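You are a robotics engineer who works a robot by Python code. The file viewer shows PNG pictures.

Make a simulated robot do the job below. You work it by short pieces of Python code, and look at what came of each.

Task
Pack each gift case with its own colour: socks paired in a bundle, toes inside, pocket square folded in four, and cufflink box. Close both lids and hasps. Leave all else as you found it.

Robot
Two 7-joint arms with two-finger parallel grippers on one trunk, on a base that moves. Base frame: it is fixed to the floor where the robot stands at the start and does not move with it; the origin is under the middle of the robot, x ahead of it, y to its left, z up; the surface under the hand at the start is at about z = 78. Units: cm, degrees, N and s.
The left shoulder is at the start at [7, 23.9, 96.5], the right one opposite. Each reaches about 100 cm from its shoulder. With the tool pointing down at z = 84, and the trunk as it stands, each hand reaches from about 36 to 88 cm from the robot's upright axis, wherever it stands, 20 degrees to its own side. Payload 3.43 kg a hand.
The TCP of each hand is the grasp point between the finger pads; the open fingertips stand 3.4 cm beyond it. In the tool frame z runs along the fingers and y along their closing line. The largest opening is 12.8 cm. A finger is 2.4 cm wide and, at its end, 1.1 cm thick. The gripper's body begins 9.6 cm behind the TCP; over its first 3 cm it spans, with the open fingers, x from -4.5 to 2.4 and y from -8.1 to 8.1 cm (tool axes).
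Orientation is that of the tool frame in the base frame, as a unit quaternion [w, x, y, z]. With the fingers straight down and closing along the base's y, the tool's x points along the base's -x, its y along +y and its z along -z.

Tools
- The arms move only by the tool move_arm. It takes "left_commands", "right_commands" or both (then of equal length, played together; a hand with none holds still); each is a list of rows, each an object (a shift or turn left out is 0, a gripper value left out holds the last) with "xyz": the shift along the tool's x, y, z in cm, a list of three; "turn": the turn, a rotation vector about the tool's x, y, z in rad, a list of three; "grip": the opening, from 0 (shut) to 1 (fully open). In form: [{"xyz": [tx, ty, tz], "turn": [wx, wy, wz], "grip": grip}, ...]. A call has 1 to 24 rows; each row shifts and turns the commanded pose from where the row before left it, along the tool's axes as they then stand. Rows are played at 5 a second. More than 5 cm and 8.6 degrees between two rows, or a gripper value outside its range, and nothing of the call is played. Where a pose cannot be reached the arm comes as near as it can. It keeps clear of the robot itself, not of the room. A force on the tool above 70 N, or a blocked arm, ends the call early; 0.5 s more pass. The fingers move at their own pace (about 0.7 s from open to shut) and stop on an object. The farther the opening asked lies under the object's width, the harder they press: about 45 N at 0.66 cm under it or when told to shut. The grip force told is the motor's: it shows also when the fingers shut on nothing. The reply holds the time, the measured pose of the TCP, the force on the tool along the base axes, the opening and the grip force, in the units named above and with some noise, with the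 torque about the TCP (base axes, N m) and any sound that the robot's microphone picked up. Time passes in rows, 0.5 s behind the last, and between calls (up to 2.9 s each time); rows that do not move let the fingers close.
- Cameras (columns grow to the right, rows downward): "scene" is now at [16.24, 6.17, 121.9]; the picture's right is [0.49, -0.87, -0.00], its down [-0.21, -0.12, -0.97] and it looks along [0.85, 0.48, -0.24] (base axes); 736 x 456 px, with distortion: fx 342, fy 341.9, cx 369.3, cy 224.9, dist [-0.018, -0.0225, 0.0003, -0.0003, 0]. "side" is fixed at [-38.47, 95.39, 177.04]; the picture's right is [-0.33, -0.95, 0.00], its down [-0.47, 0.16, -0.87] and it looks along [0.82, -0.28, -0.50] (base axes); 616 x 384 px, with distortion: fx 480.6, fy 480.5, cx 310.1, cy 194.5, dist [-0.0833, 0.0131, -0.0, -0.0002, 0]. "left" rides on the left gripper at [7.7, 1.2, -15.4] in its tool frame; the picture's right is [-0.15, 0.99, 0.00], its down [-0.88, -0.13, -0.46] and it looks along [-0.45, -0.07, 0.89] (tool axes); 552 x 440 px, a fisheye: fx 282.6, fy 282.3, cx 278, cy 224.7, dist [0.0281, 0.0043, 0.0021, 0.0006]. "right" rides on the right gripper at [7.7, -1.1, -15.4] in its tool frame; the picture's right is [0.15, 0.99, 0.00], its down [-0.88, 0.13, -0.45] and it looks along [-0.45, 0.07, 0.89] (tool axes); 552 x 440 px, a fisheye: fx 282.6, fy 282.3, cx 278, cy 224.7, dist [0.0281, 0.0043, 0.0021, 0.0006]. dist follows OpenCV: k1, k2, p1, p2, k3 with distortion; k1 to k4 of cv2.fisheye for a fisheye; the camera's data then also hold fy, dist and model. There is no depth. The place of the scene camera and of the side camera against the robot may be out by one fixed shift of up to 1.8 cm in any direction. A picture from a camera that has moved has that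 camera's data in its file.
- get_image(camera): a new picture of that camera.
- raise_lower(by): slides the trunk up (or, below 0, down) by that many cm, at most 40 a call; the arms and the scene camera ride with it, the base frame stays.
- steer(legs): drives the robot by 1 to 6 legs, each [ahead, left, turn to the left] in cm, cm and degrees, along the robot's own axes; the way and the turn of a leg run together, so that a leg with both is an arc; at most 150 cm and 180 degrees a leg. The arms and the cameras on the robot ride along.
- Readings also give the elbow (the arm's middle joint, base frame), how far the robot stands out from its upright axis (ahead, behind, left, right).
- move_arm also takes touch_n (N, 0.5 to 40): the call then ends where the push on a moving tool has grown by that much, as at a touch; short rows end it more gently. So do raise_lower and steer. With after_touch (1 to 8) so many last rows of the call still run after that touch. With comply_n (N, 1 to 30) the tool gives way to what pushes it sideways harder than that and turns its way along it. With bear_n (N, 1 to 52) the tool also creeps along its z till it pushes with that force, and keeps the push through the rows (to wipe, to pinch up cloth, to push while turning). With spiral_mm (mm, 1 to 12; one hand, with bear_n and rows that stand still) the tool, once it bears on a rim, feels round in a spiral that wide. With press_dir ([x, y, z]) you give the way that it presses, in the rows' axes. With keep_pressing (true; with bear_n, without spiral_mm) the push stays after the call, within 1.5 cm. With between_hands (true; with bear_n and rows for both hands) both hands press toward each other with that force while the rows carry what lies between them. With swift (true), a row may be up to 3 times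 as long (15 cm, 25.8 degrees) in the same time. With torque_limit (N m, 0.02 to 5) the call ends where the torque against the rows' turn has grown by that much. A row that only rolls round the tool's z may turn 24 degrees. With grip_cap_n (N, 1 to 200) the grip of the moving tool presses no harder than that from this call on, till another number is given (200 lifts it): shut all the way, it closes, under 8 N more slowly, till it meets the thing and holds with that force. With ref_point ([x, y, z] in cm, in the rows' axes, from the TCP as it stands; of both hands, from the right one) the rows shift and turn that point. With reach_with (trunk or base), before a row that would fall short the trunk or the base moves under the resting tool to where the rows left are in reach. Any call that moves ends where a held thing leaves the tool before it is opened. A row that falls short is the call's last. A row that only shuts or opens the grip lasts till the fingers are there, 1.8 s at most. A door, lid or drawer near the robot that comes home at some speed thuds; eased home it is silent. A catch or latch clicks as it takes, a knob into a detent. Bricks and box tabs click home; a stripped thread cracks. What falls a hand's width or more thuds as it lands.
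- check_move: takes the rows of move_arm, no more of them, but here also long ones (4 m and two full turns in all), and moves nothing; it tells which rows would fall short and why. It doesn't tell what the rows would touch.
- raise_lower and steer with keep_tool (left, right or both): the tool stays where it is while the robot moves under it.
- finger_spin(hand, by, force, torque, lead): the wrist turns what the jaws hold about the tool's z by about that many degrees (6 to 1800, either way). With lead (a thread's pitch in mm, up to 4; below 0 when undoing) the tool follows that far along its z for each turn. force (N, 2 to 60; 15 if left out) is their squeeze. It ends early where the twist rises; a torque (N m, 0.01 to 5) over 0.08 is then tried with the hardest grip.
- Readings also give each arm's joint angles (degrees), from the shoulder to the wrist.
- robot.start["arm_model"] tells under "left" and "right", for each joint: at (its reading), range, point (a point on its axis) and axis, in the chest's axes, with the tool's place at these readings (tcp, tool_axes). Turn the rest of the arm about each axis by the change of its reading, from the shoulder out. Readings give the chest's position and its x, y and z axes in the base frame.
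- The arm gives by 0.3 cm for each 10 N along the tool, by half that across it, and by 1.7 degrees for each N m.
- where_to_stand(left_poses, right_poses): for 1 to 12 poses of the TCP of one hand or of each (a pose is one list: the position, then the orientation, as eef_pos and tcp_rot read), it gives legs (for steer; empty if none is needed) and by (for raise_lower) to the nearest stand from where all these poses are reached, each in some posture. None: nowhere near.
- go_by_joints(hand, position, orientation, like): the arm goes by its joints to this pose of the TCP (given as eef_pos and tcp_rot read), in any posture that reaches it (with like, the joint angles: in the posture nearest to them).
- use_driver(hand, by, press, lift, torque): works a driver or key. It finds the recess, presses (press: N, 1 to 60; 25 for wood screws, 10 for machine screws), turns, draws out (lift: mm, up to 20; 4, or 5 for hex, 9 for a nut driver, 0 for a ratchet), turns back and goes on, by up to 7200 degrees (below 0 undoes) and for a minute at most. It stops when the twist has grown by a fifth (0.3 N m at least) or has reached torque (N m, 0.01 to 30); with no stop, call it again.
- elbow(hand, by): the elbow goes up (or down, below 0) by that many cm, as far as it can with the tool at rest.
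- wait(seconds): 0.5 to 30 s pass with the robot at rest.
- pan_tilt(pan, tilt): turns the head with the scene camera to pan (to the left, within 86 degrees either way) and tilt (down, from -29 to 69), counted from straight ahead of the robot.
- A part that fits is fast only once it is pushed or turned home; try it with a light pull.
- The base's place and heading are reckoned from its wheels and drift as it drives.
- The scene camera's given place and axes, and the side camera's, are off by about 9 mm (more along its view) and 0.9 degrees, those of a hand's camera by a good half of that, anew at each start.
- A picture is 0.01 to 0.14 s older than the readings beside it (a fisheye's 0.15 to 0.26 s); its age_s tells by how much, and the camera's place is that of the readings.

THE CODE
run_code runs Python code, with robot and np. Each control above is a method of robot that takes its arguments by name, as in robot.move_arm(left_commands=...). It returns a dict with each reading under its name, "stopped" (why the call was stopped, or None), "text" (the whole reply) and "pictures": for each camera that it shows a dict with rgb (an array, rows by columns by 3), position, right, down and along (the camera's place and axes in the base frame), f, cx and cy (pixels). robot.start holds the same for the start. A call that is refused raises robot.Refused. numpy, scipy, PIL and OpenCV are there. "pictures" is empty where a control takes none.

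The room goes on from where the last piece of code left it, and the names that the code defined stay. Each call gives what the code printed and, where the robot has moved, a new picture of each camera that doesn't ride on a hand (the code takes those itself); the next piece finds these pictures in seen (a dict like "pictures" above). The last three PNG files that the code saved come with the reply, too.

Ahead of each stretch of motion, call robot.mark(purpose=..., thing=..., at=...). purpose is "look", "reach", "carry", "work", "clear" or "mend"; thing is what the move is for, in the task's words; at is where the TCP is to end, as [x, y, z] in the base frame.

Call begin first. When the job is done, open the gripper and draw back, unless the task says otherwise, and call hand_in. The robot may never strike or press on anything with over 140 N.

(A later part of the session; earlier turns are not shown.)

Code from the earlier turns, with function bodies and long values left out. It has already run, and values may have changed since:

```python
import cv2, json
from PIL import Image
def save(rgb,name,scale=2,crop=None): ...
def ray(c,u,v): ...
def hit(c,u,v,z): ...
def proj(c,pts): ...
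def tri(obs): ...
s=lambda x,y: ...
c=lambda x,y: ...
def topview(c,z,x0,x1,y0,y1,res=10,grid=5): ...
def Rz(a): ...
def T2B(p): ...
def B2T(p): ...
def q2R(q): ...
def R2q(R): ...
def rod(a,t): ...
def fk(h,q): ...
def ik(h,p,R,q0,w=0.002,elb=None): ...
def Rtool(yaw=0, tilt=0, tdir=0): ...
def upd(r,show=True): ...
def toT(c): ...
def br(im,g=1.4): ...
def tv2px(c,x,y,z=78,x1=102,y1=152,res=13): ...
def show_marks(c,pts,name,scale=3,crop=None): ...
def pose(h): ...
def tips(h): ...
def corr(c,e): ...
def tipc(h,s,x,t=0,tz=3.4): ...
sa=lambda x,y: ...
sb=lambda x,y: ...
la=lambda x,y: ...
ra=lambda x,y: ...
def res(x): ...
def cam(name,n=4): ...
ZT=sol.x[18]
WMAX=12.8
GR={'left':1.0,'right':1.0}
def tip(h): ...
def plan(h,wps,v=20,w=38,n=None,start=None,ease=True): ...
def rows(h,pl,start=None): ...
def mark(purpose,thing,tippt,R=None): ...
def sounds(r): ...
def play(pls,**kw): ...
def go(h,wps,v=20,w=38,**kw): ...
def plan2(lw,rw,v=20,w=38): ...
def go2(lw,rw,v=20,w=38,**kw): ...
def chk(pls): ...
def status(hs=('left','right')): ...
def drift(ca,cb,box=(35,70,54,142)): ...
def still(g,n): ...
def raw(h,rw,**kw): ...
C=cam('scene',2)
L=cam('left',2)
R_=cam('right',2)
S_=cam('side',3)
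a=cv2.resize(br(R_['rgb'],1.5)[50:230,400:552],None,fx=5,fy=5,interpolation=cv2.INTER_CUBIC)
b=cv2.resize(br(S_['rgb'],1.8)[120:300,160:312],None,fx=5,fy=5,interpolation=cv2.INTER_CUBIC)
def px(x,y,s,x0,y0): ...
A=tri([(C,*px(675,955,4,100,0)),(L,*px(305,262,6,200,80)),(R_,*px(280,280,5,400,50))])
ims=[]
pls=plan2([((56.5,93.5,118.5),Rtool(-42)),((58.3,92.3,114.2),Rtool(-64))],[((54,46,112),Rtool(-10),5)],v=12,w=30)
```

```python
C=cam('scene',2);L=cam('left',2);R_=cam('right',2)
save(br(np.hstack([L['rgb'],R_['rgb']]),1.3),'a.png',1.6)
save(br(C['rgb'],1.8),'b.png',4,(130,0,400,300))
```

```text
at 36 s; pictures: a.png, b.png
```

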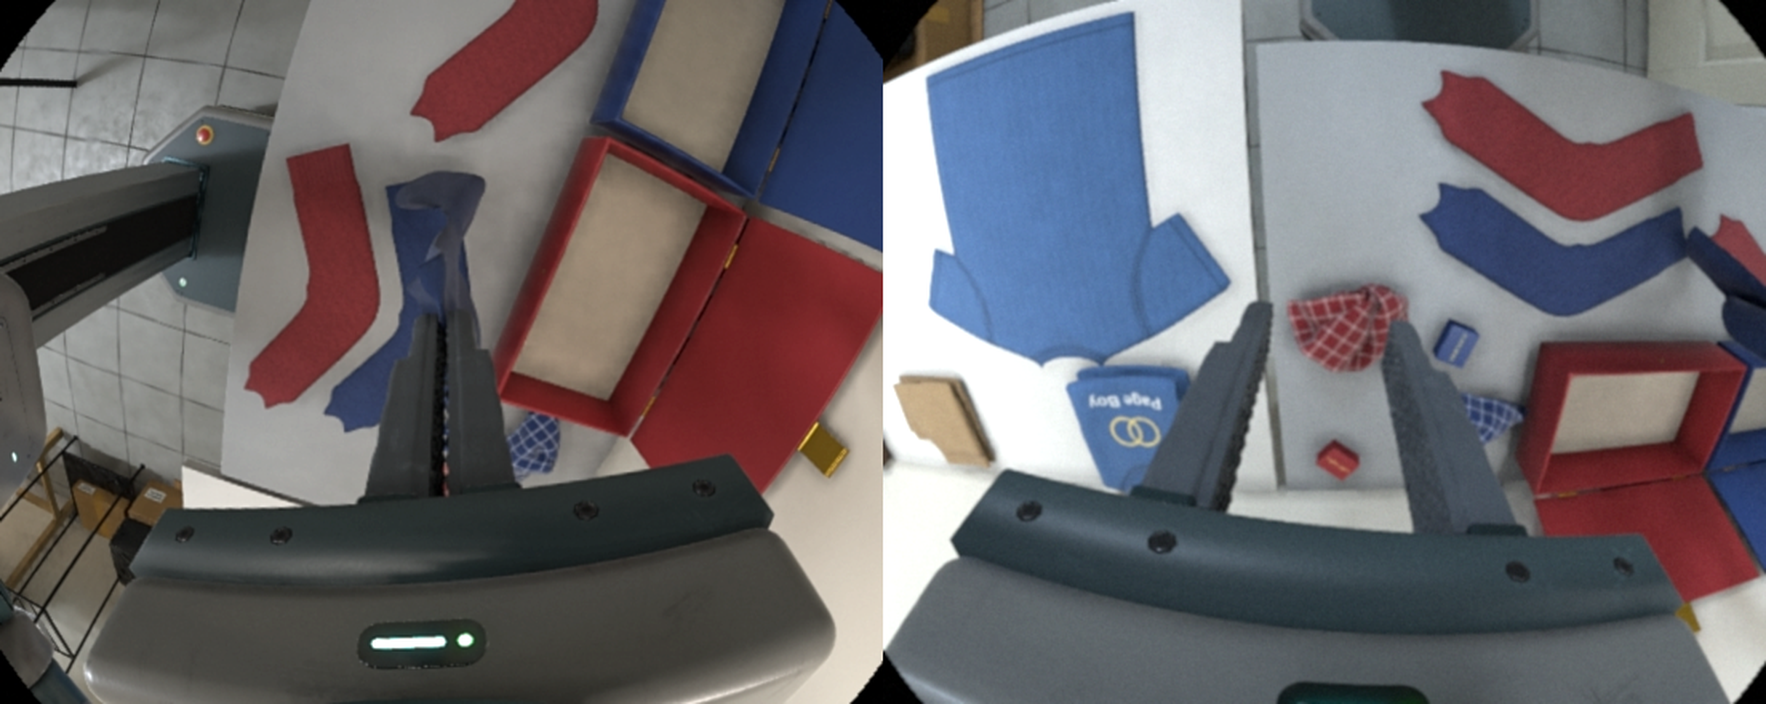

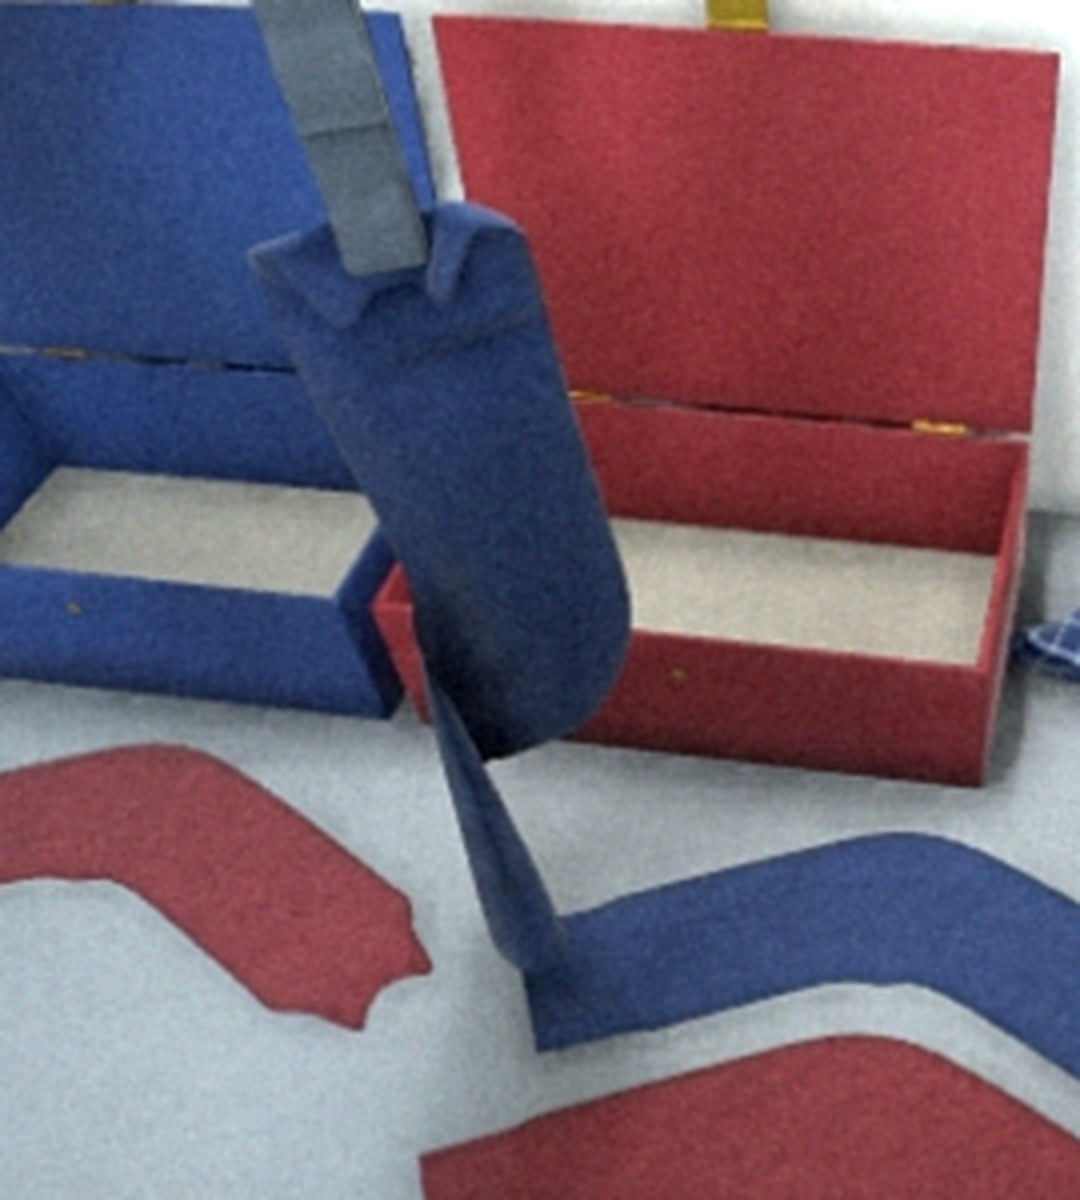

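```python
mark('carry','blue sock',(55.2,63.2,79.3))
go('left',[((58.3,91,111.3),Rtool(-62)),((59.3,86,106.5),Rtool(-45)),((60.5,79.5,99.3),Rtool(-22))],v=10,w=25)
status(['left'])
C=cam('scene',2);L=cam('left',2);R_=cam('right',2)
save(br(np.hstack([L['rgb'],R_['rgb']]),1.3),'a.png',1.6)
save(br(C['rgb'],1.6),'b.png',4,(200,60,500,330))
```

```text
> left joints allow a turn about the tool's z of: [40.0, -300.0]
  >> left joints allow a turn about the tool's z of [40.0, -300.0]
left tip [60.5  79.5  99.21] z [ 0.  0. -1.] y [0.38 0.93 0.  ] w 0.31 g 44.6 F [-0.22  0.05 -0.2 ] elb [ 50.51 111.81 122.8 ] q [  93   32  -84  111  -85   96 -123]
base [ 6.13 68.25] -14.6 chest z 120.51 t 39.0 out [60.0, 30.0, 51.0, 61.0]
at 40 s; pictures: scene, side, a.png, b.png
```

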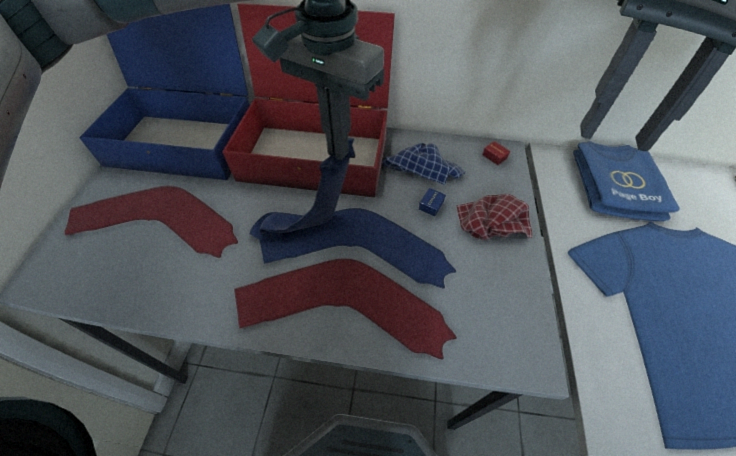

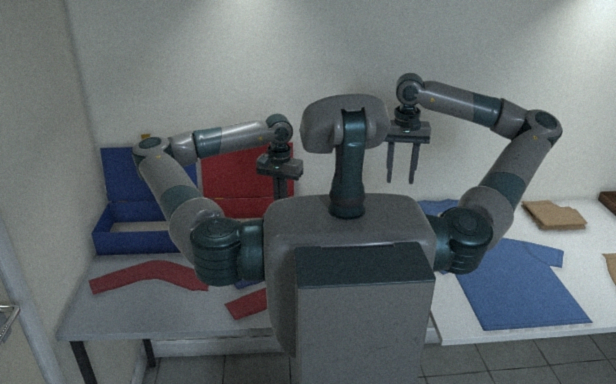

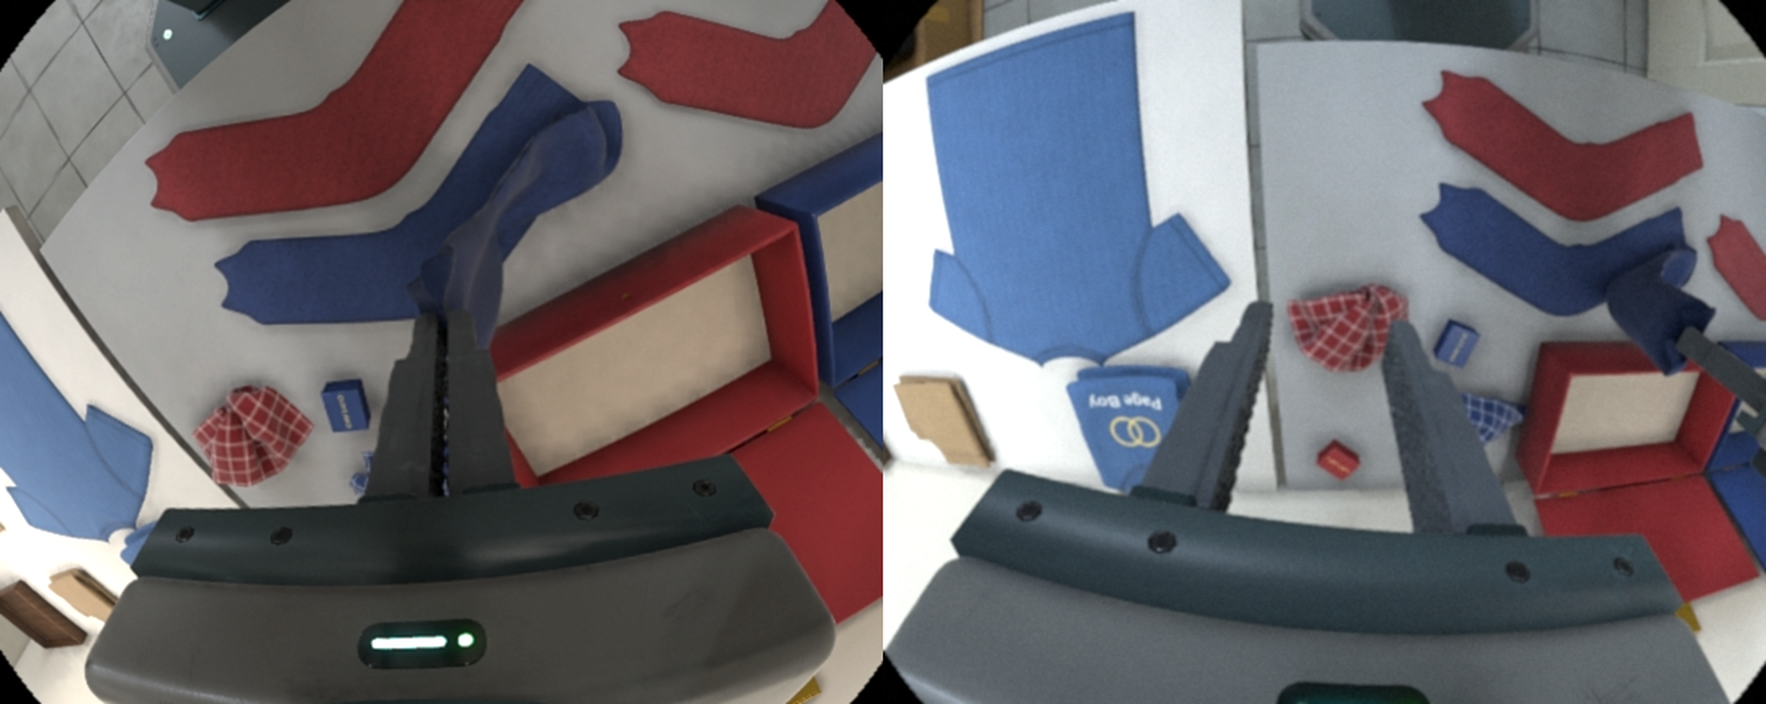

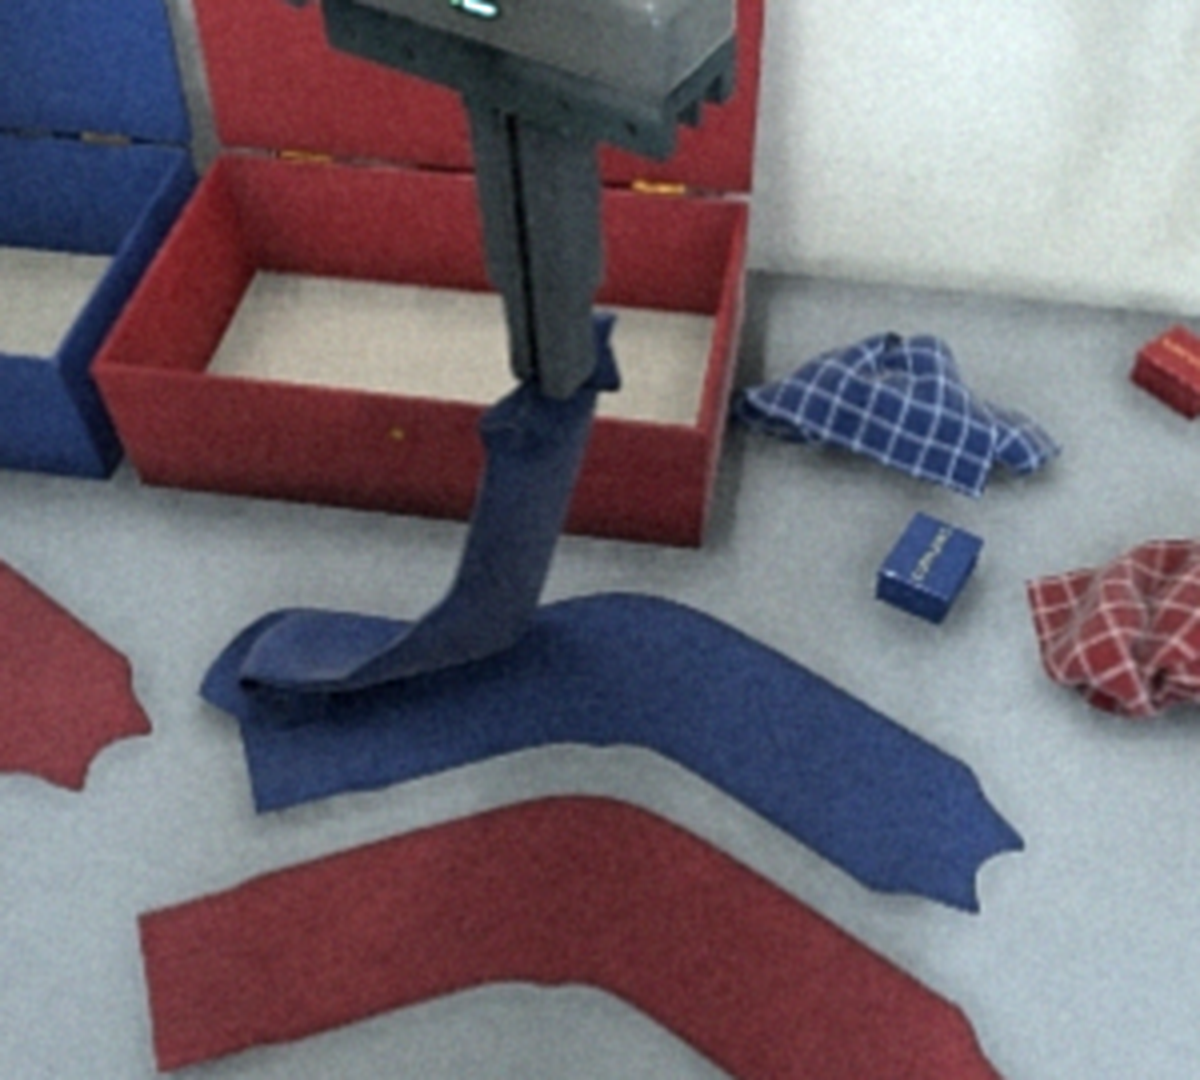

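```python
def enh(im,lo=5,hi=130,g=.9): return (np.clip((np.asarray(im,float)-lo)/(hi-lo),0,1)**g*255).astype(np.uint8)
C=cam('scene',8);L=cam('left',8);R_=cam('right',8)
save(enh(L['rgb']),'a.png',7,(250,30,420,200))
save(enh(R_['rgb'],5,170),'b.png',8,(420,110,552,240))
save(enh(C['rgb']),'c.png',10,(235,180,365,270))
```

```text
at 40 s; pictures: a.png, b.png, c.png
```

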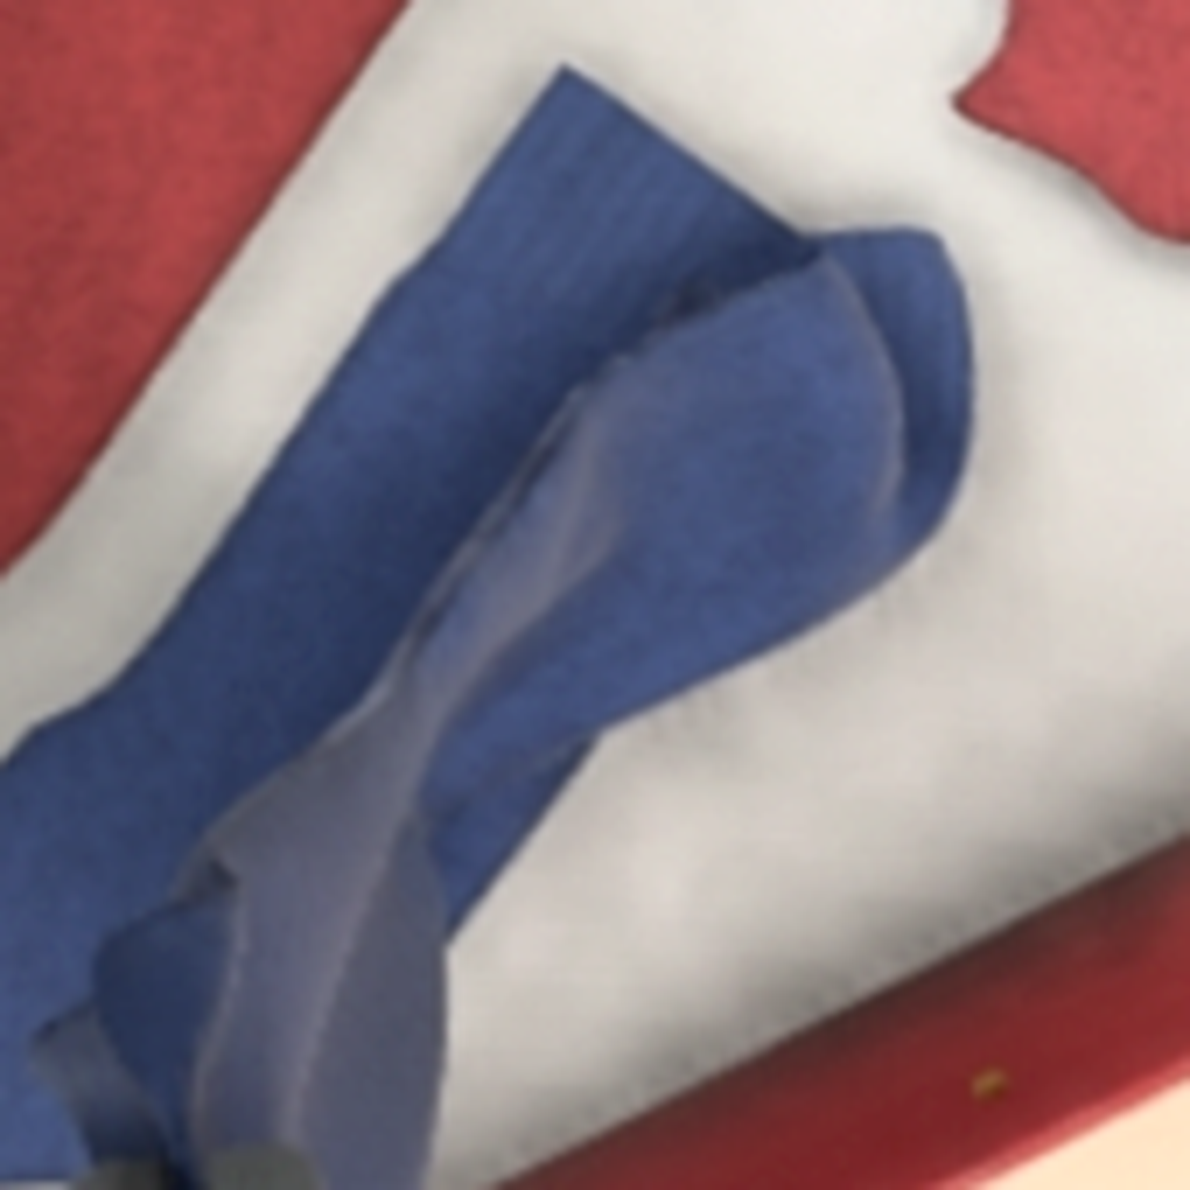

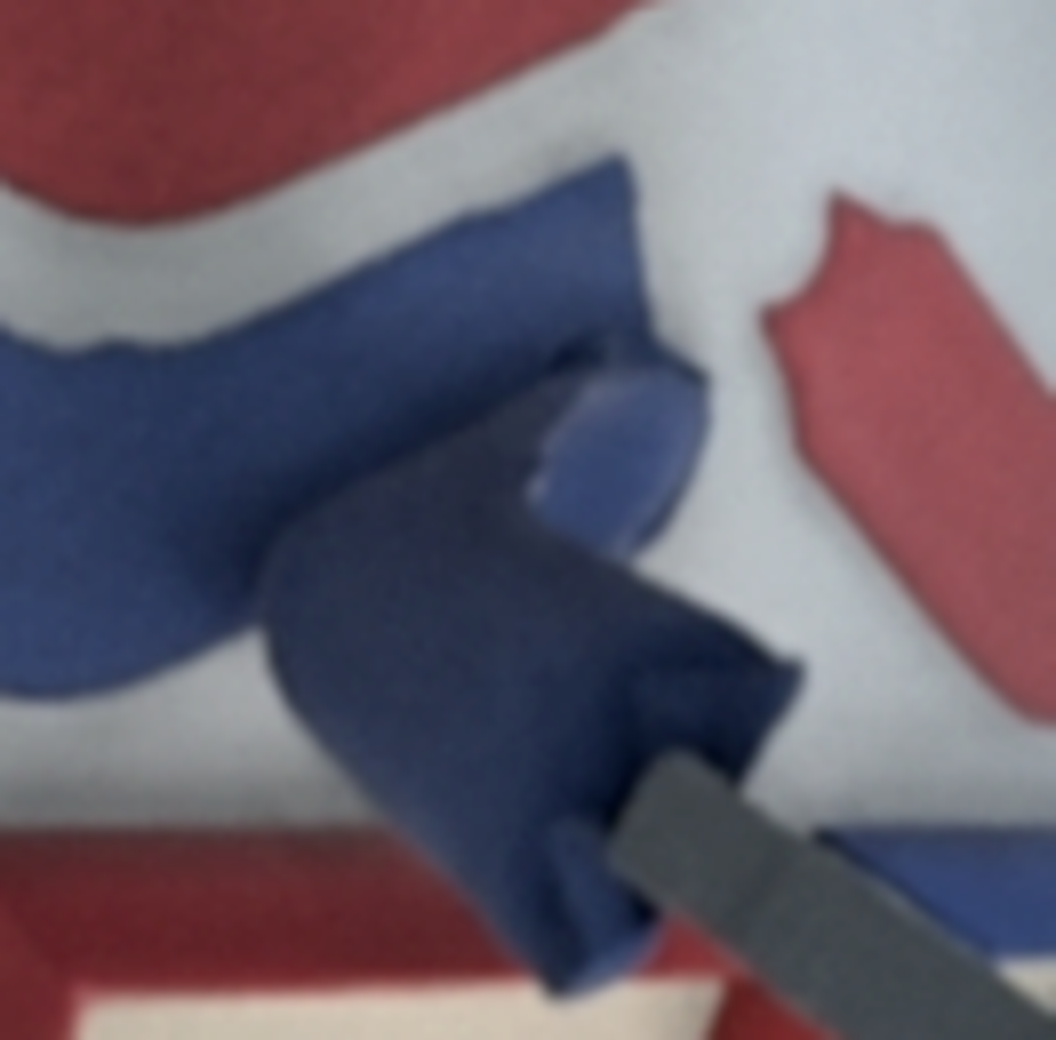

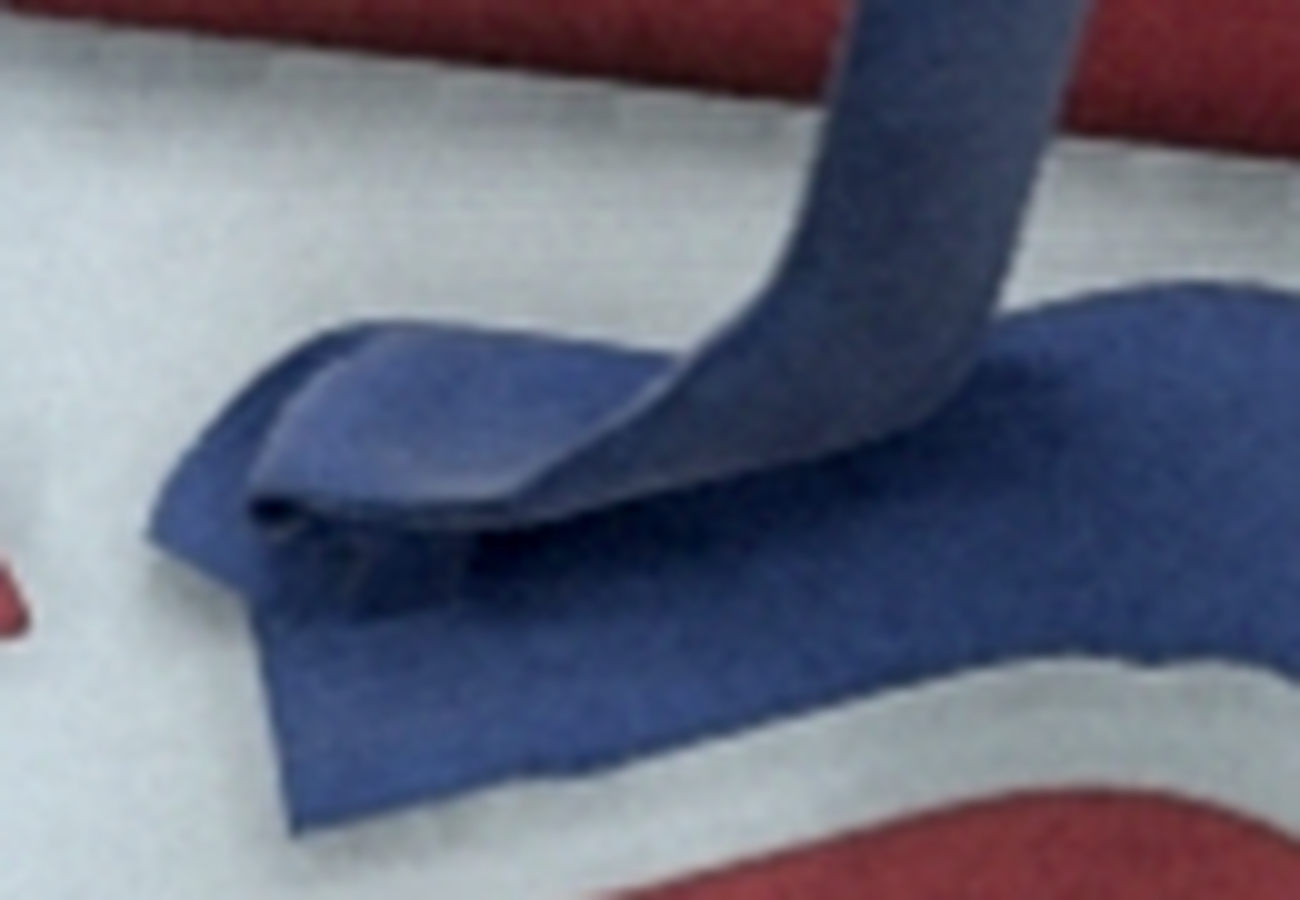

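```python
go('left',[((59,72,92.5),Rtool(-20)),((56.6,66,85.5),Rtool(-26)),((55,62.8,81),Rtool(-28))],v=10,w=25)
status(['left'])
C=cam('scene',4);L=cam('left',4);R_=cam('right',4)
save(np.hstack([enh(L['rgb']),enh(R_['rgb'],5,200)]),'a.png',1.6)
save(enh(C['rgb']),'b.png',5,(220,140,500,330))
```

```text
> left joints allow a turn about the tool's z of: [60.0, -300.0]
  >> left joints allow a turn about the tool's z of [60.0, -300.0]
left tip [55.03 62.78 81.02] z [-0. -0. -1.] y [ 0.47  0.88 -0.  ] w 0.31 g 45.3 F [ 0.07  0.12 -0.3 ] elb [ 54.23  96.66 111.3 ] q [  78   11  -95  105 -104   86 -113]
base [ 6.13 68.25] -14.6 chest z 120.51 t 43.3 out [57.0, 30.0, 34.0, 61.0]
at 43 s; pictures: scene, side, a.png, b.png
```

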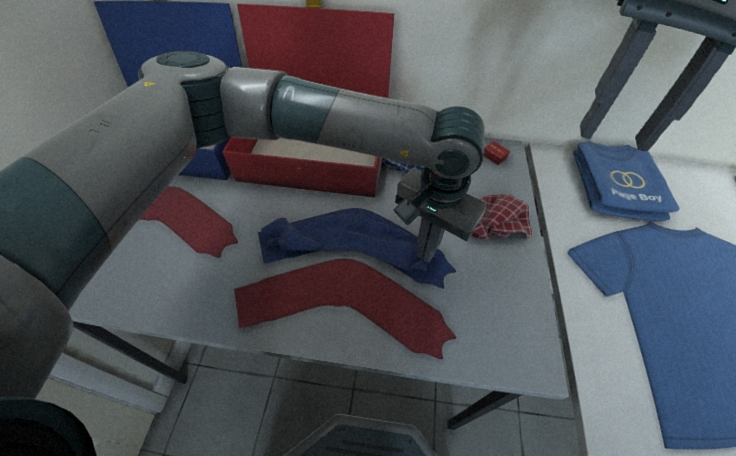

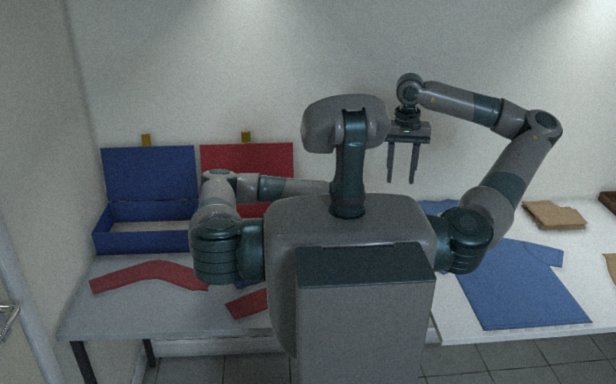

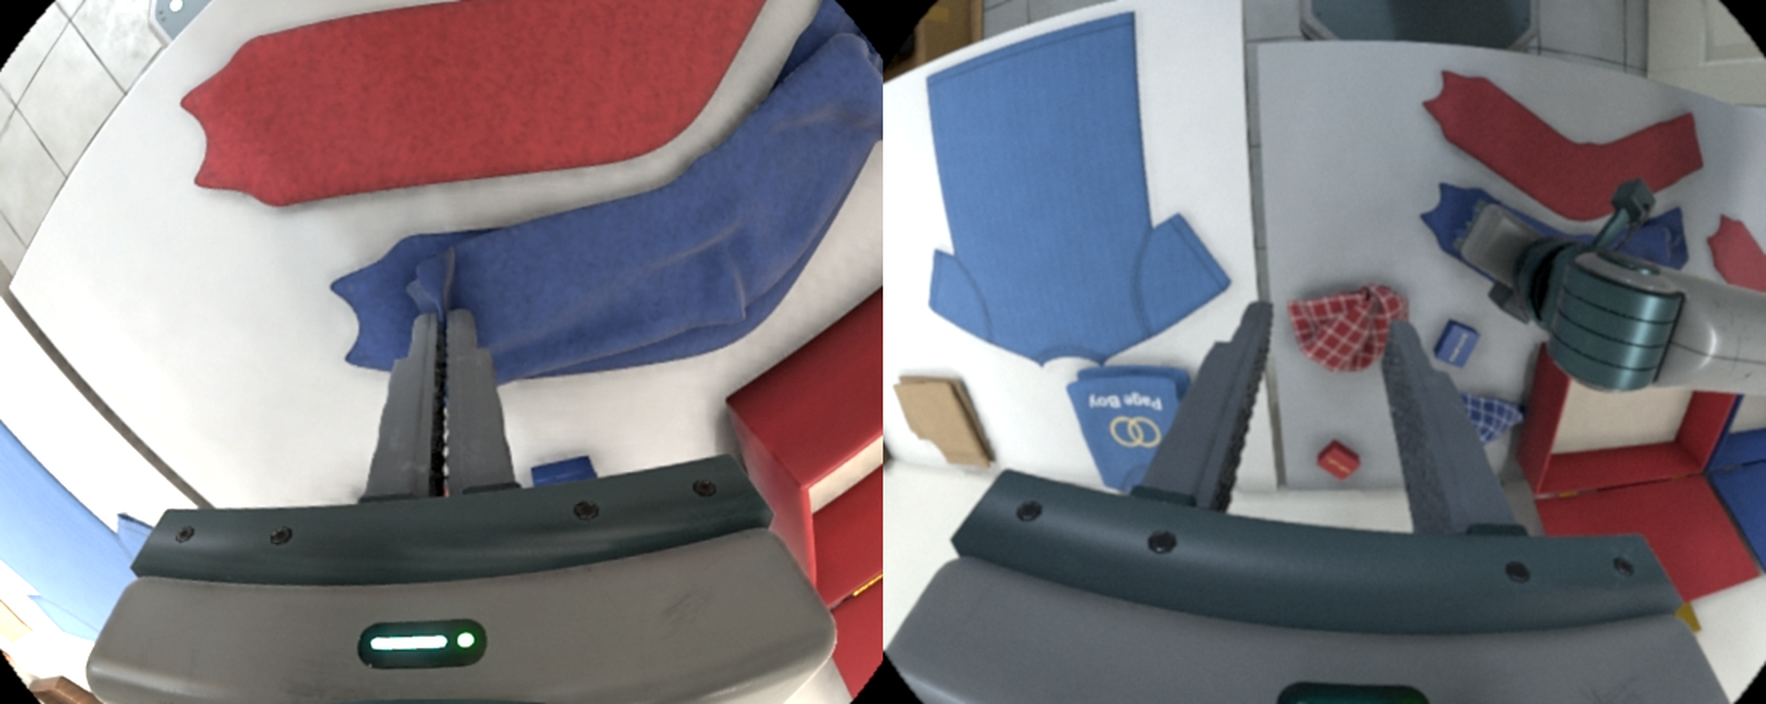

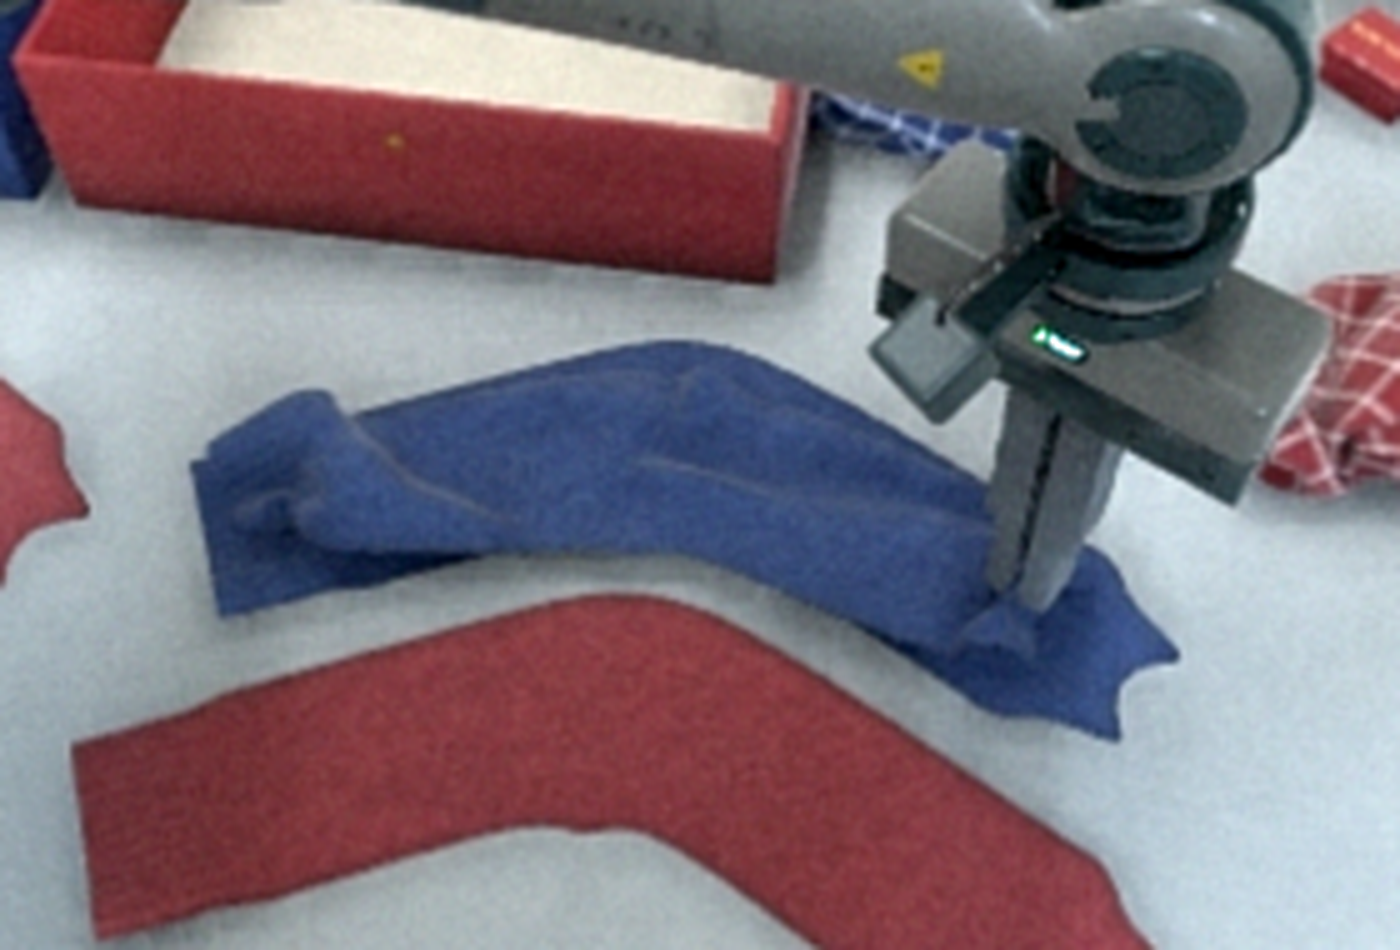

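```python
mark('clear','blue sock',(54,61,86))
go('left',[((55,62.8,79.0),Rtool(-28),0),((54.6,62.0,78.9),Rtool(-28),1.9),((54.1,61.1,78.9),Rtool(-28),3.9)],v=3.5)
go('left',[((54.1,61.1,83),Rtool(-28),4.2),((54,70,91),Rtool(-15),4.2),((53,88,92),Rtool(10),4.2)],v=18)
status(['left'])
C=cam('scene',4);L=cam('left',4);R_=cam('right',4)
save(np.hstack([enh(L['rgb']),enh(R_['rgb'],5,200)]),'a.png',1.6)
save(enh(C['rgb']),'b.png',5,(220,140,500,330))
Image.fromarray(enh(topview(L,ZT+.3,42,72,70,108,35,2))).save('c.png')
```

```text
> left joints allow a turn about the tool's z of: [60.0, -300.0]
  >> left joints allow a turn about the tool's z of [60.0, -300.0]
  > left joints allow a turn about the tool's z of: [80.0, -260.0]
  >> left joints allow a turn about the tool's z of [80.0, -260.0]
left tip [53.04 88.06 92.  ] z [-0. -0. -1.] y [-0.17  0.99 -0.  ] w 4.22 g 0.0 F [-0.25  1.38 -1.3 ] elb [ 44.16 120.8  118.1 ] q [ 85  46 -86 128 -92  92 -89]
base [ 6.13 68.25] -14.6 chest z 120.49 t 47.8 out [53.0, 30.0, 60.0, 61.0]
at 48 s; pictures: scene, side, a.png, b.png, c.png
```

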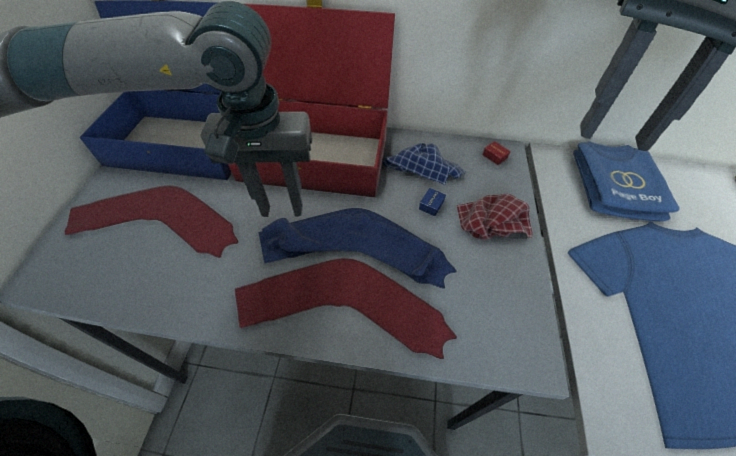

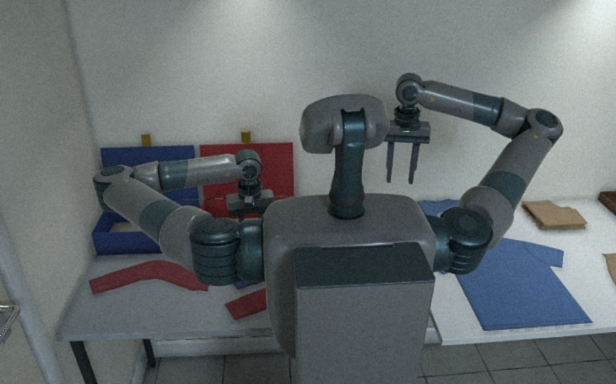

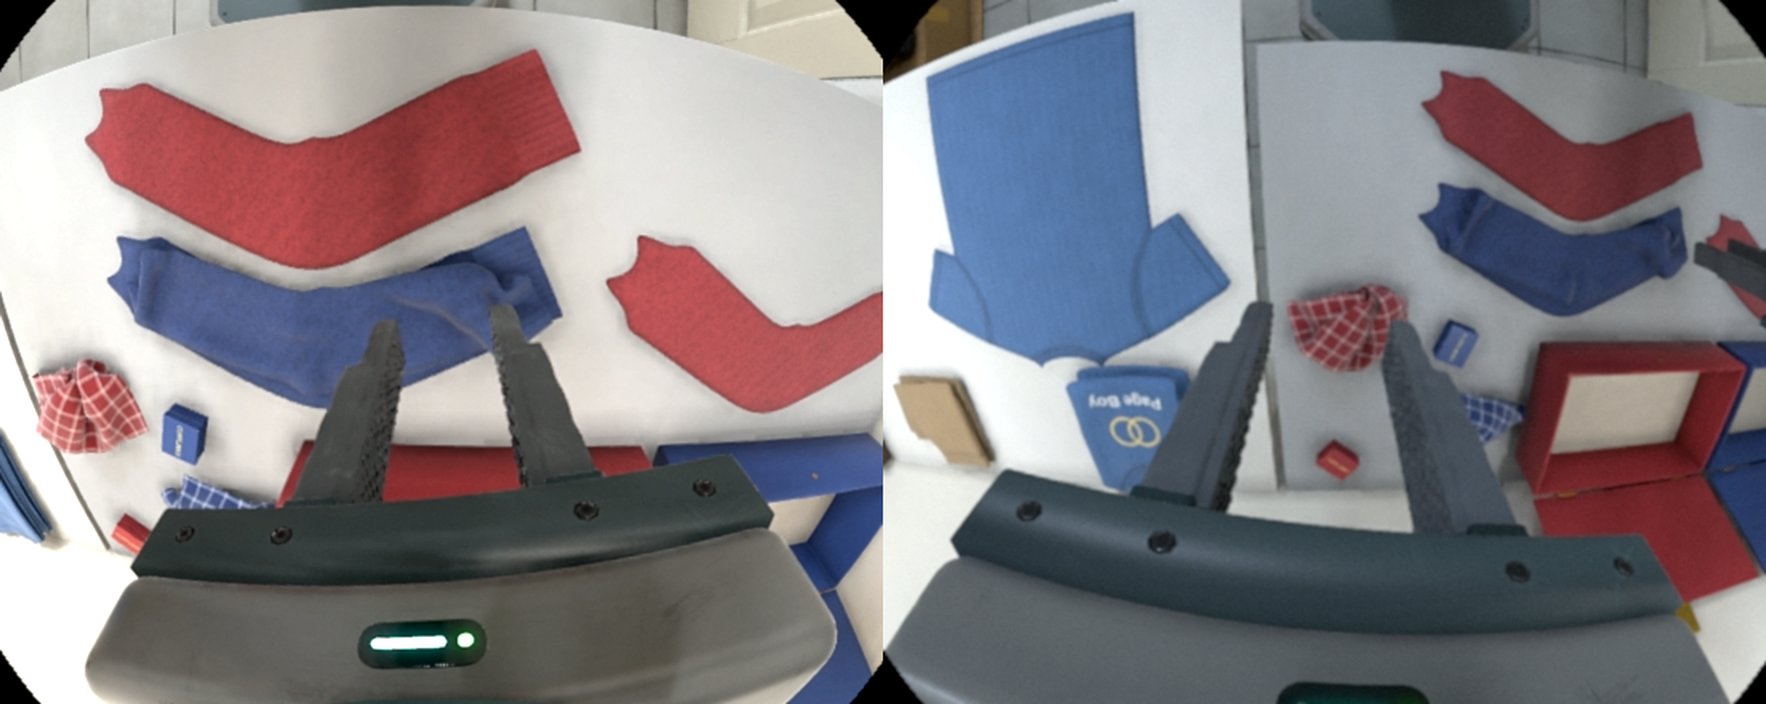

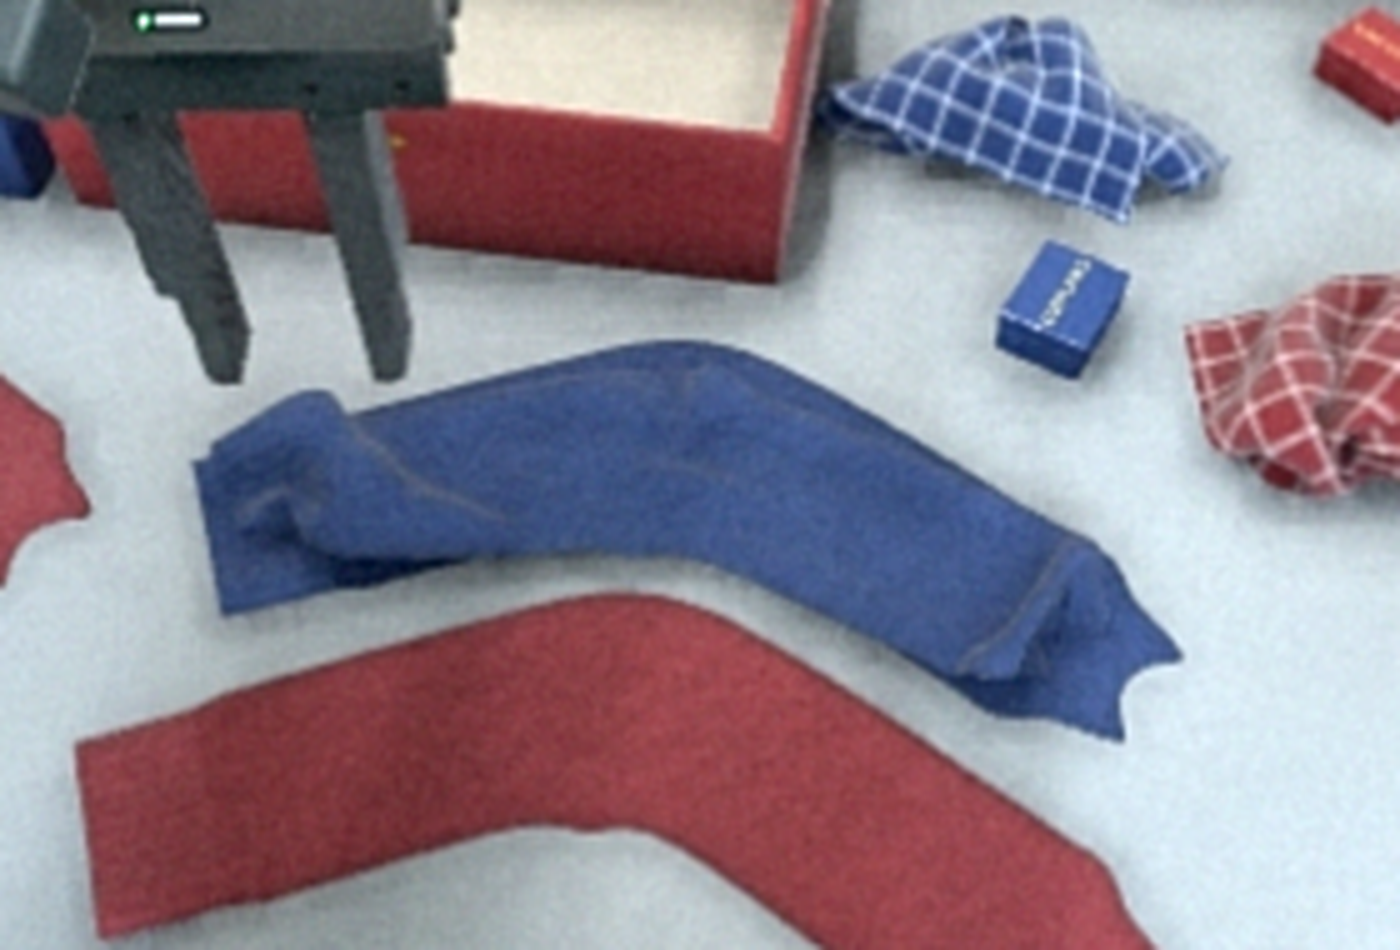

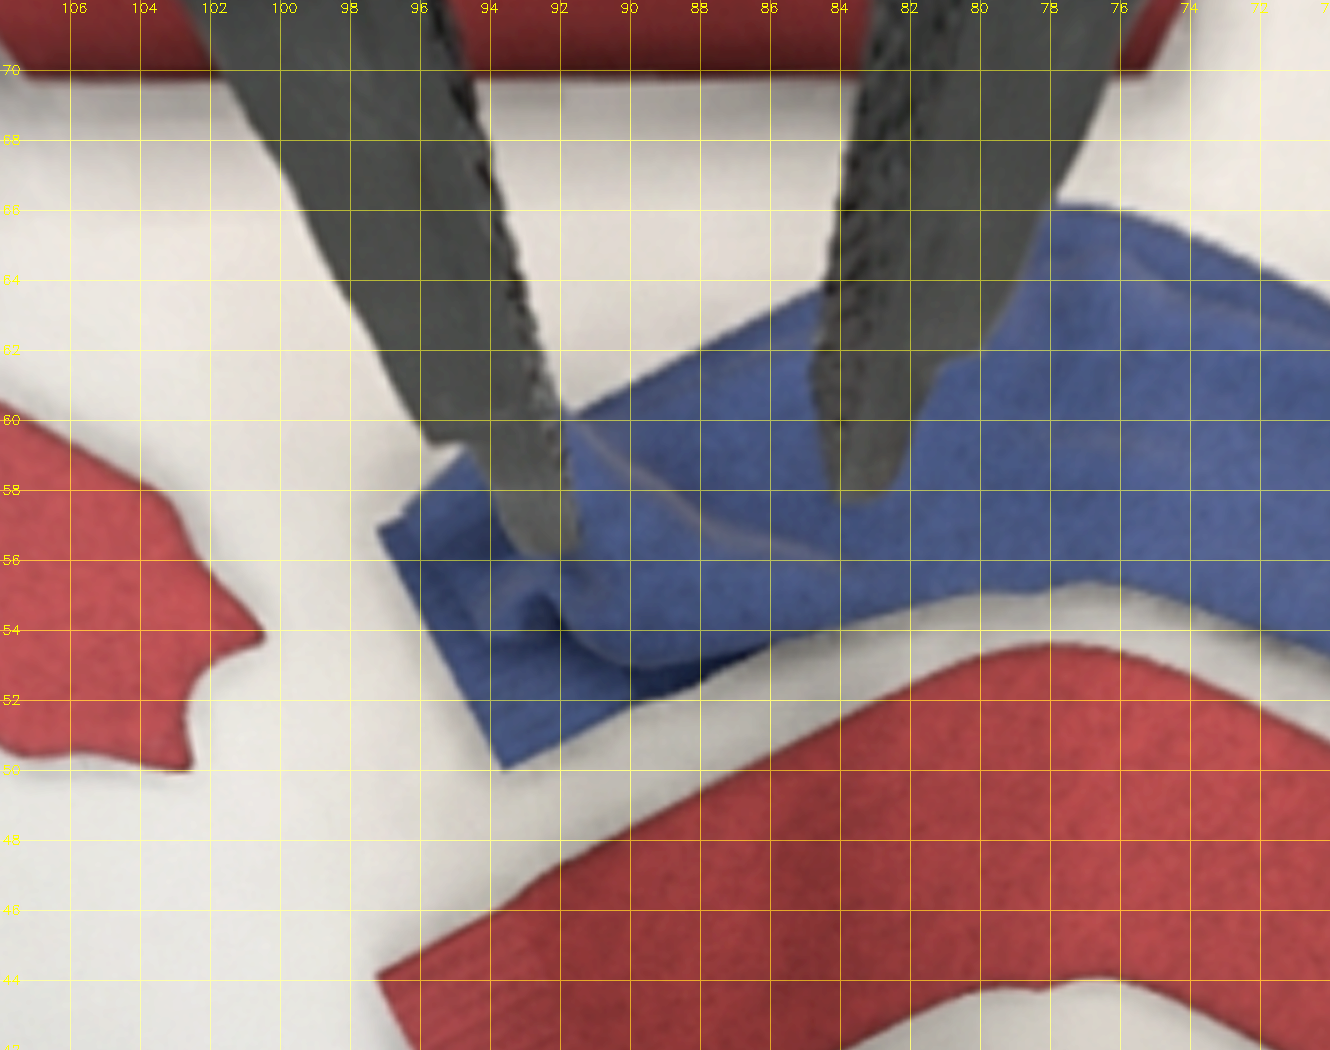

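```python
_s=sounds
def sounds(r):
    for k in r:
        if k not in robot.start and not k.endswith("tool's z of") and not k.startswith('stopped in') and 'mean force' not in k: print('  >>',k,r[k])
def touch(h,d=3,n=4,step=.5,dirv=None):
    p,R=pose(h);dv=R.T@np.array(dirv if dirv is not None else [0,0,-1.])
    return raw(h,[{'xyz':[float(a) for a in dv*step]} for i in range(int(np.ceil(d/step)))],touch_n=n)
def sweep(h,side,bear=7,nrow=5,frac=1.0):
    """shut the fingers while the one on tool side*y stands still"""
    w=GR[h]*WMAX;rw=[]
    for i in range(nrow):
        rw.append({'xyz':[0,side*frac*(w-.5)/2/nrow,0],'grip':round(max(0,(w*(1-(max(i-.5,0)+.5*(i>0))/nrow))/WMAX),3)})
    rw+=[{'grip':0.0},{'grip':0.0}]
    return raw(h,rw,bear_n=bear)
g=np.array([54.5,62.3,78.5]);Rg=Rtool(-28)
mark('reach','blue socks',g,Rg)
pls=plan2([((53,102,92),Rtool(22),4.0)],[((54.3,58,92),Rtool(-24),6.3),(g+[0,0,6],Rg,6.3),(g+[0,0,2.6],Rg,6.3)])
chk(pls);play(pls);status()
R_=cam('right',4)
save(enh(R_['rgb'],5,200),'a.png',3,(80,40,500,330))
Image.fromarray(enh(topview(R_,ZT+.3,44,68,50,82,40,2),5,200)).save('b.png')
```

```text
CHECK every row is in reach
left tip [ 53.05 102.06  91.91] z [ 0. -0. -1.] y [-0.38  0.93 -0.  ] w 3.91 g 0.2 F [ 0.11  1.58 -1.2 ] elb [ 33.   129.59 118.6 ] q [ 84  66 -85 126 -93  91 -98]
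right tip [54.59 62.31 81.05] z [-0. -0. -1.] y [ 0.48  0.88 -0.  ] w 6.29 g 0.1 F [-0.14 -0.66 -0.3 ] elb [ 52.42  28.95 113.9 ] q [  81   25 -100  116 -103   82  -59]
base [ 6.13 68.25] -14.6 chest z 120.5 t 51.3 out [56.0, 30.0, 69.0, 46.0]
at 51 s; pictures: scene, side, a.png, b.png
```

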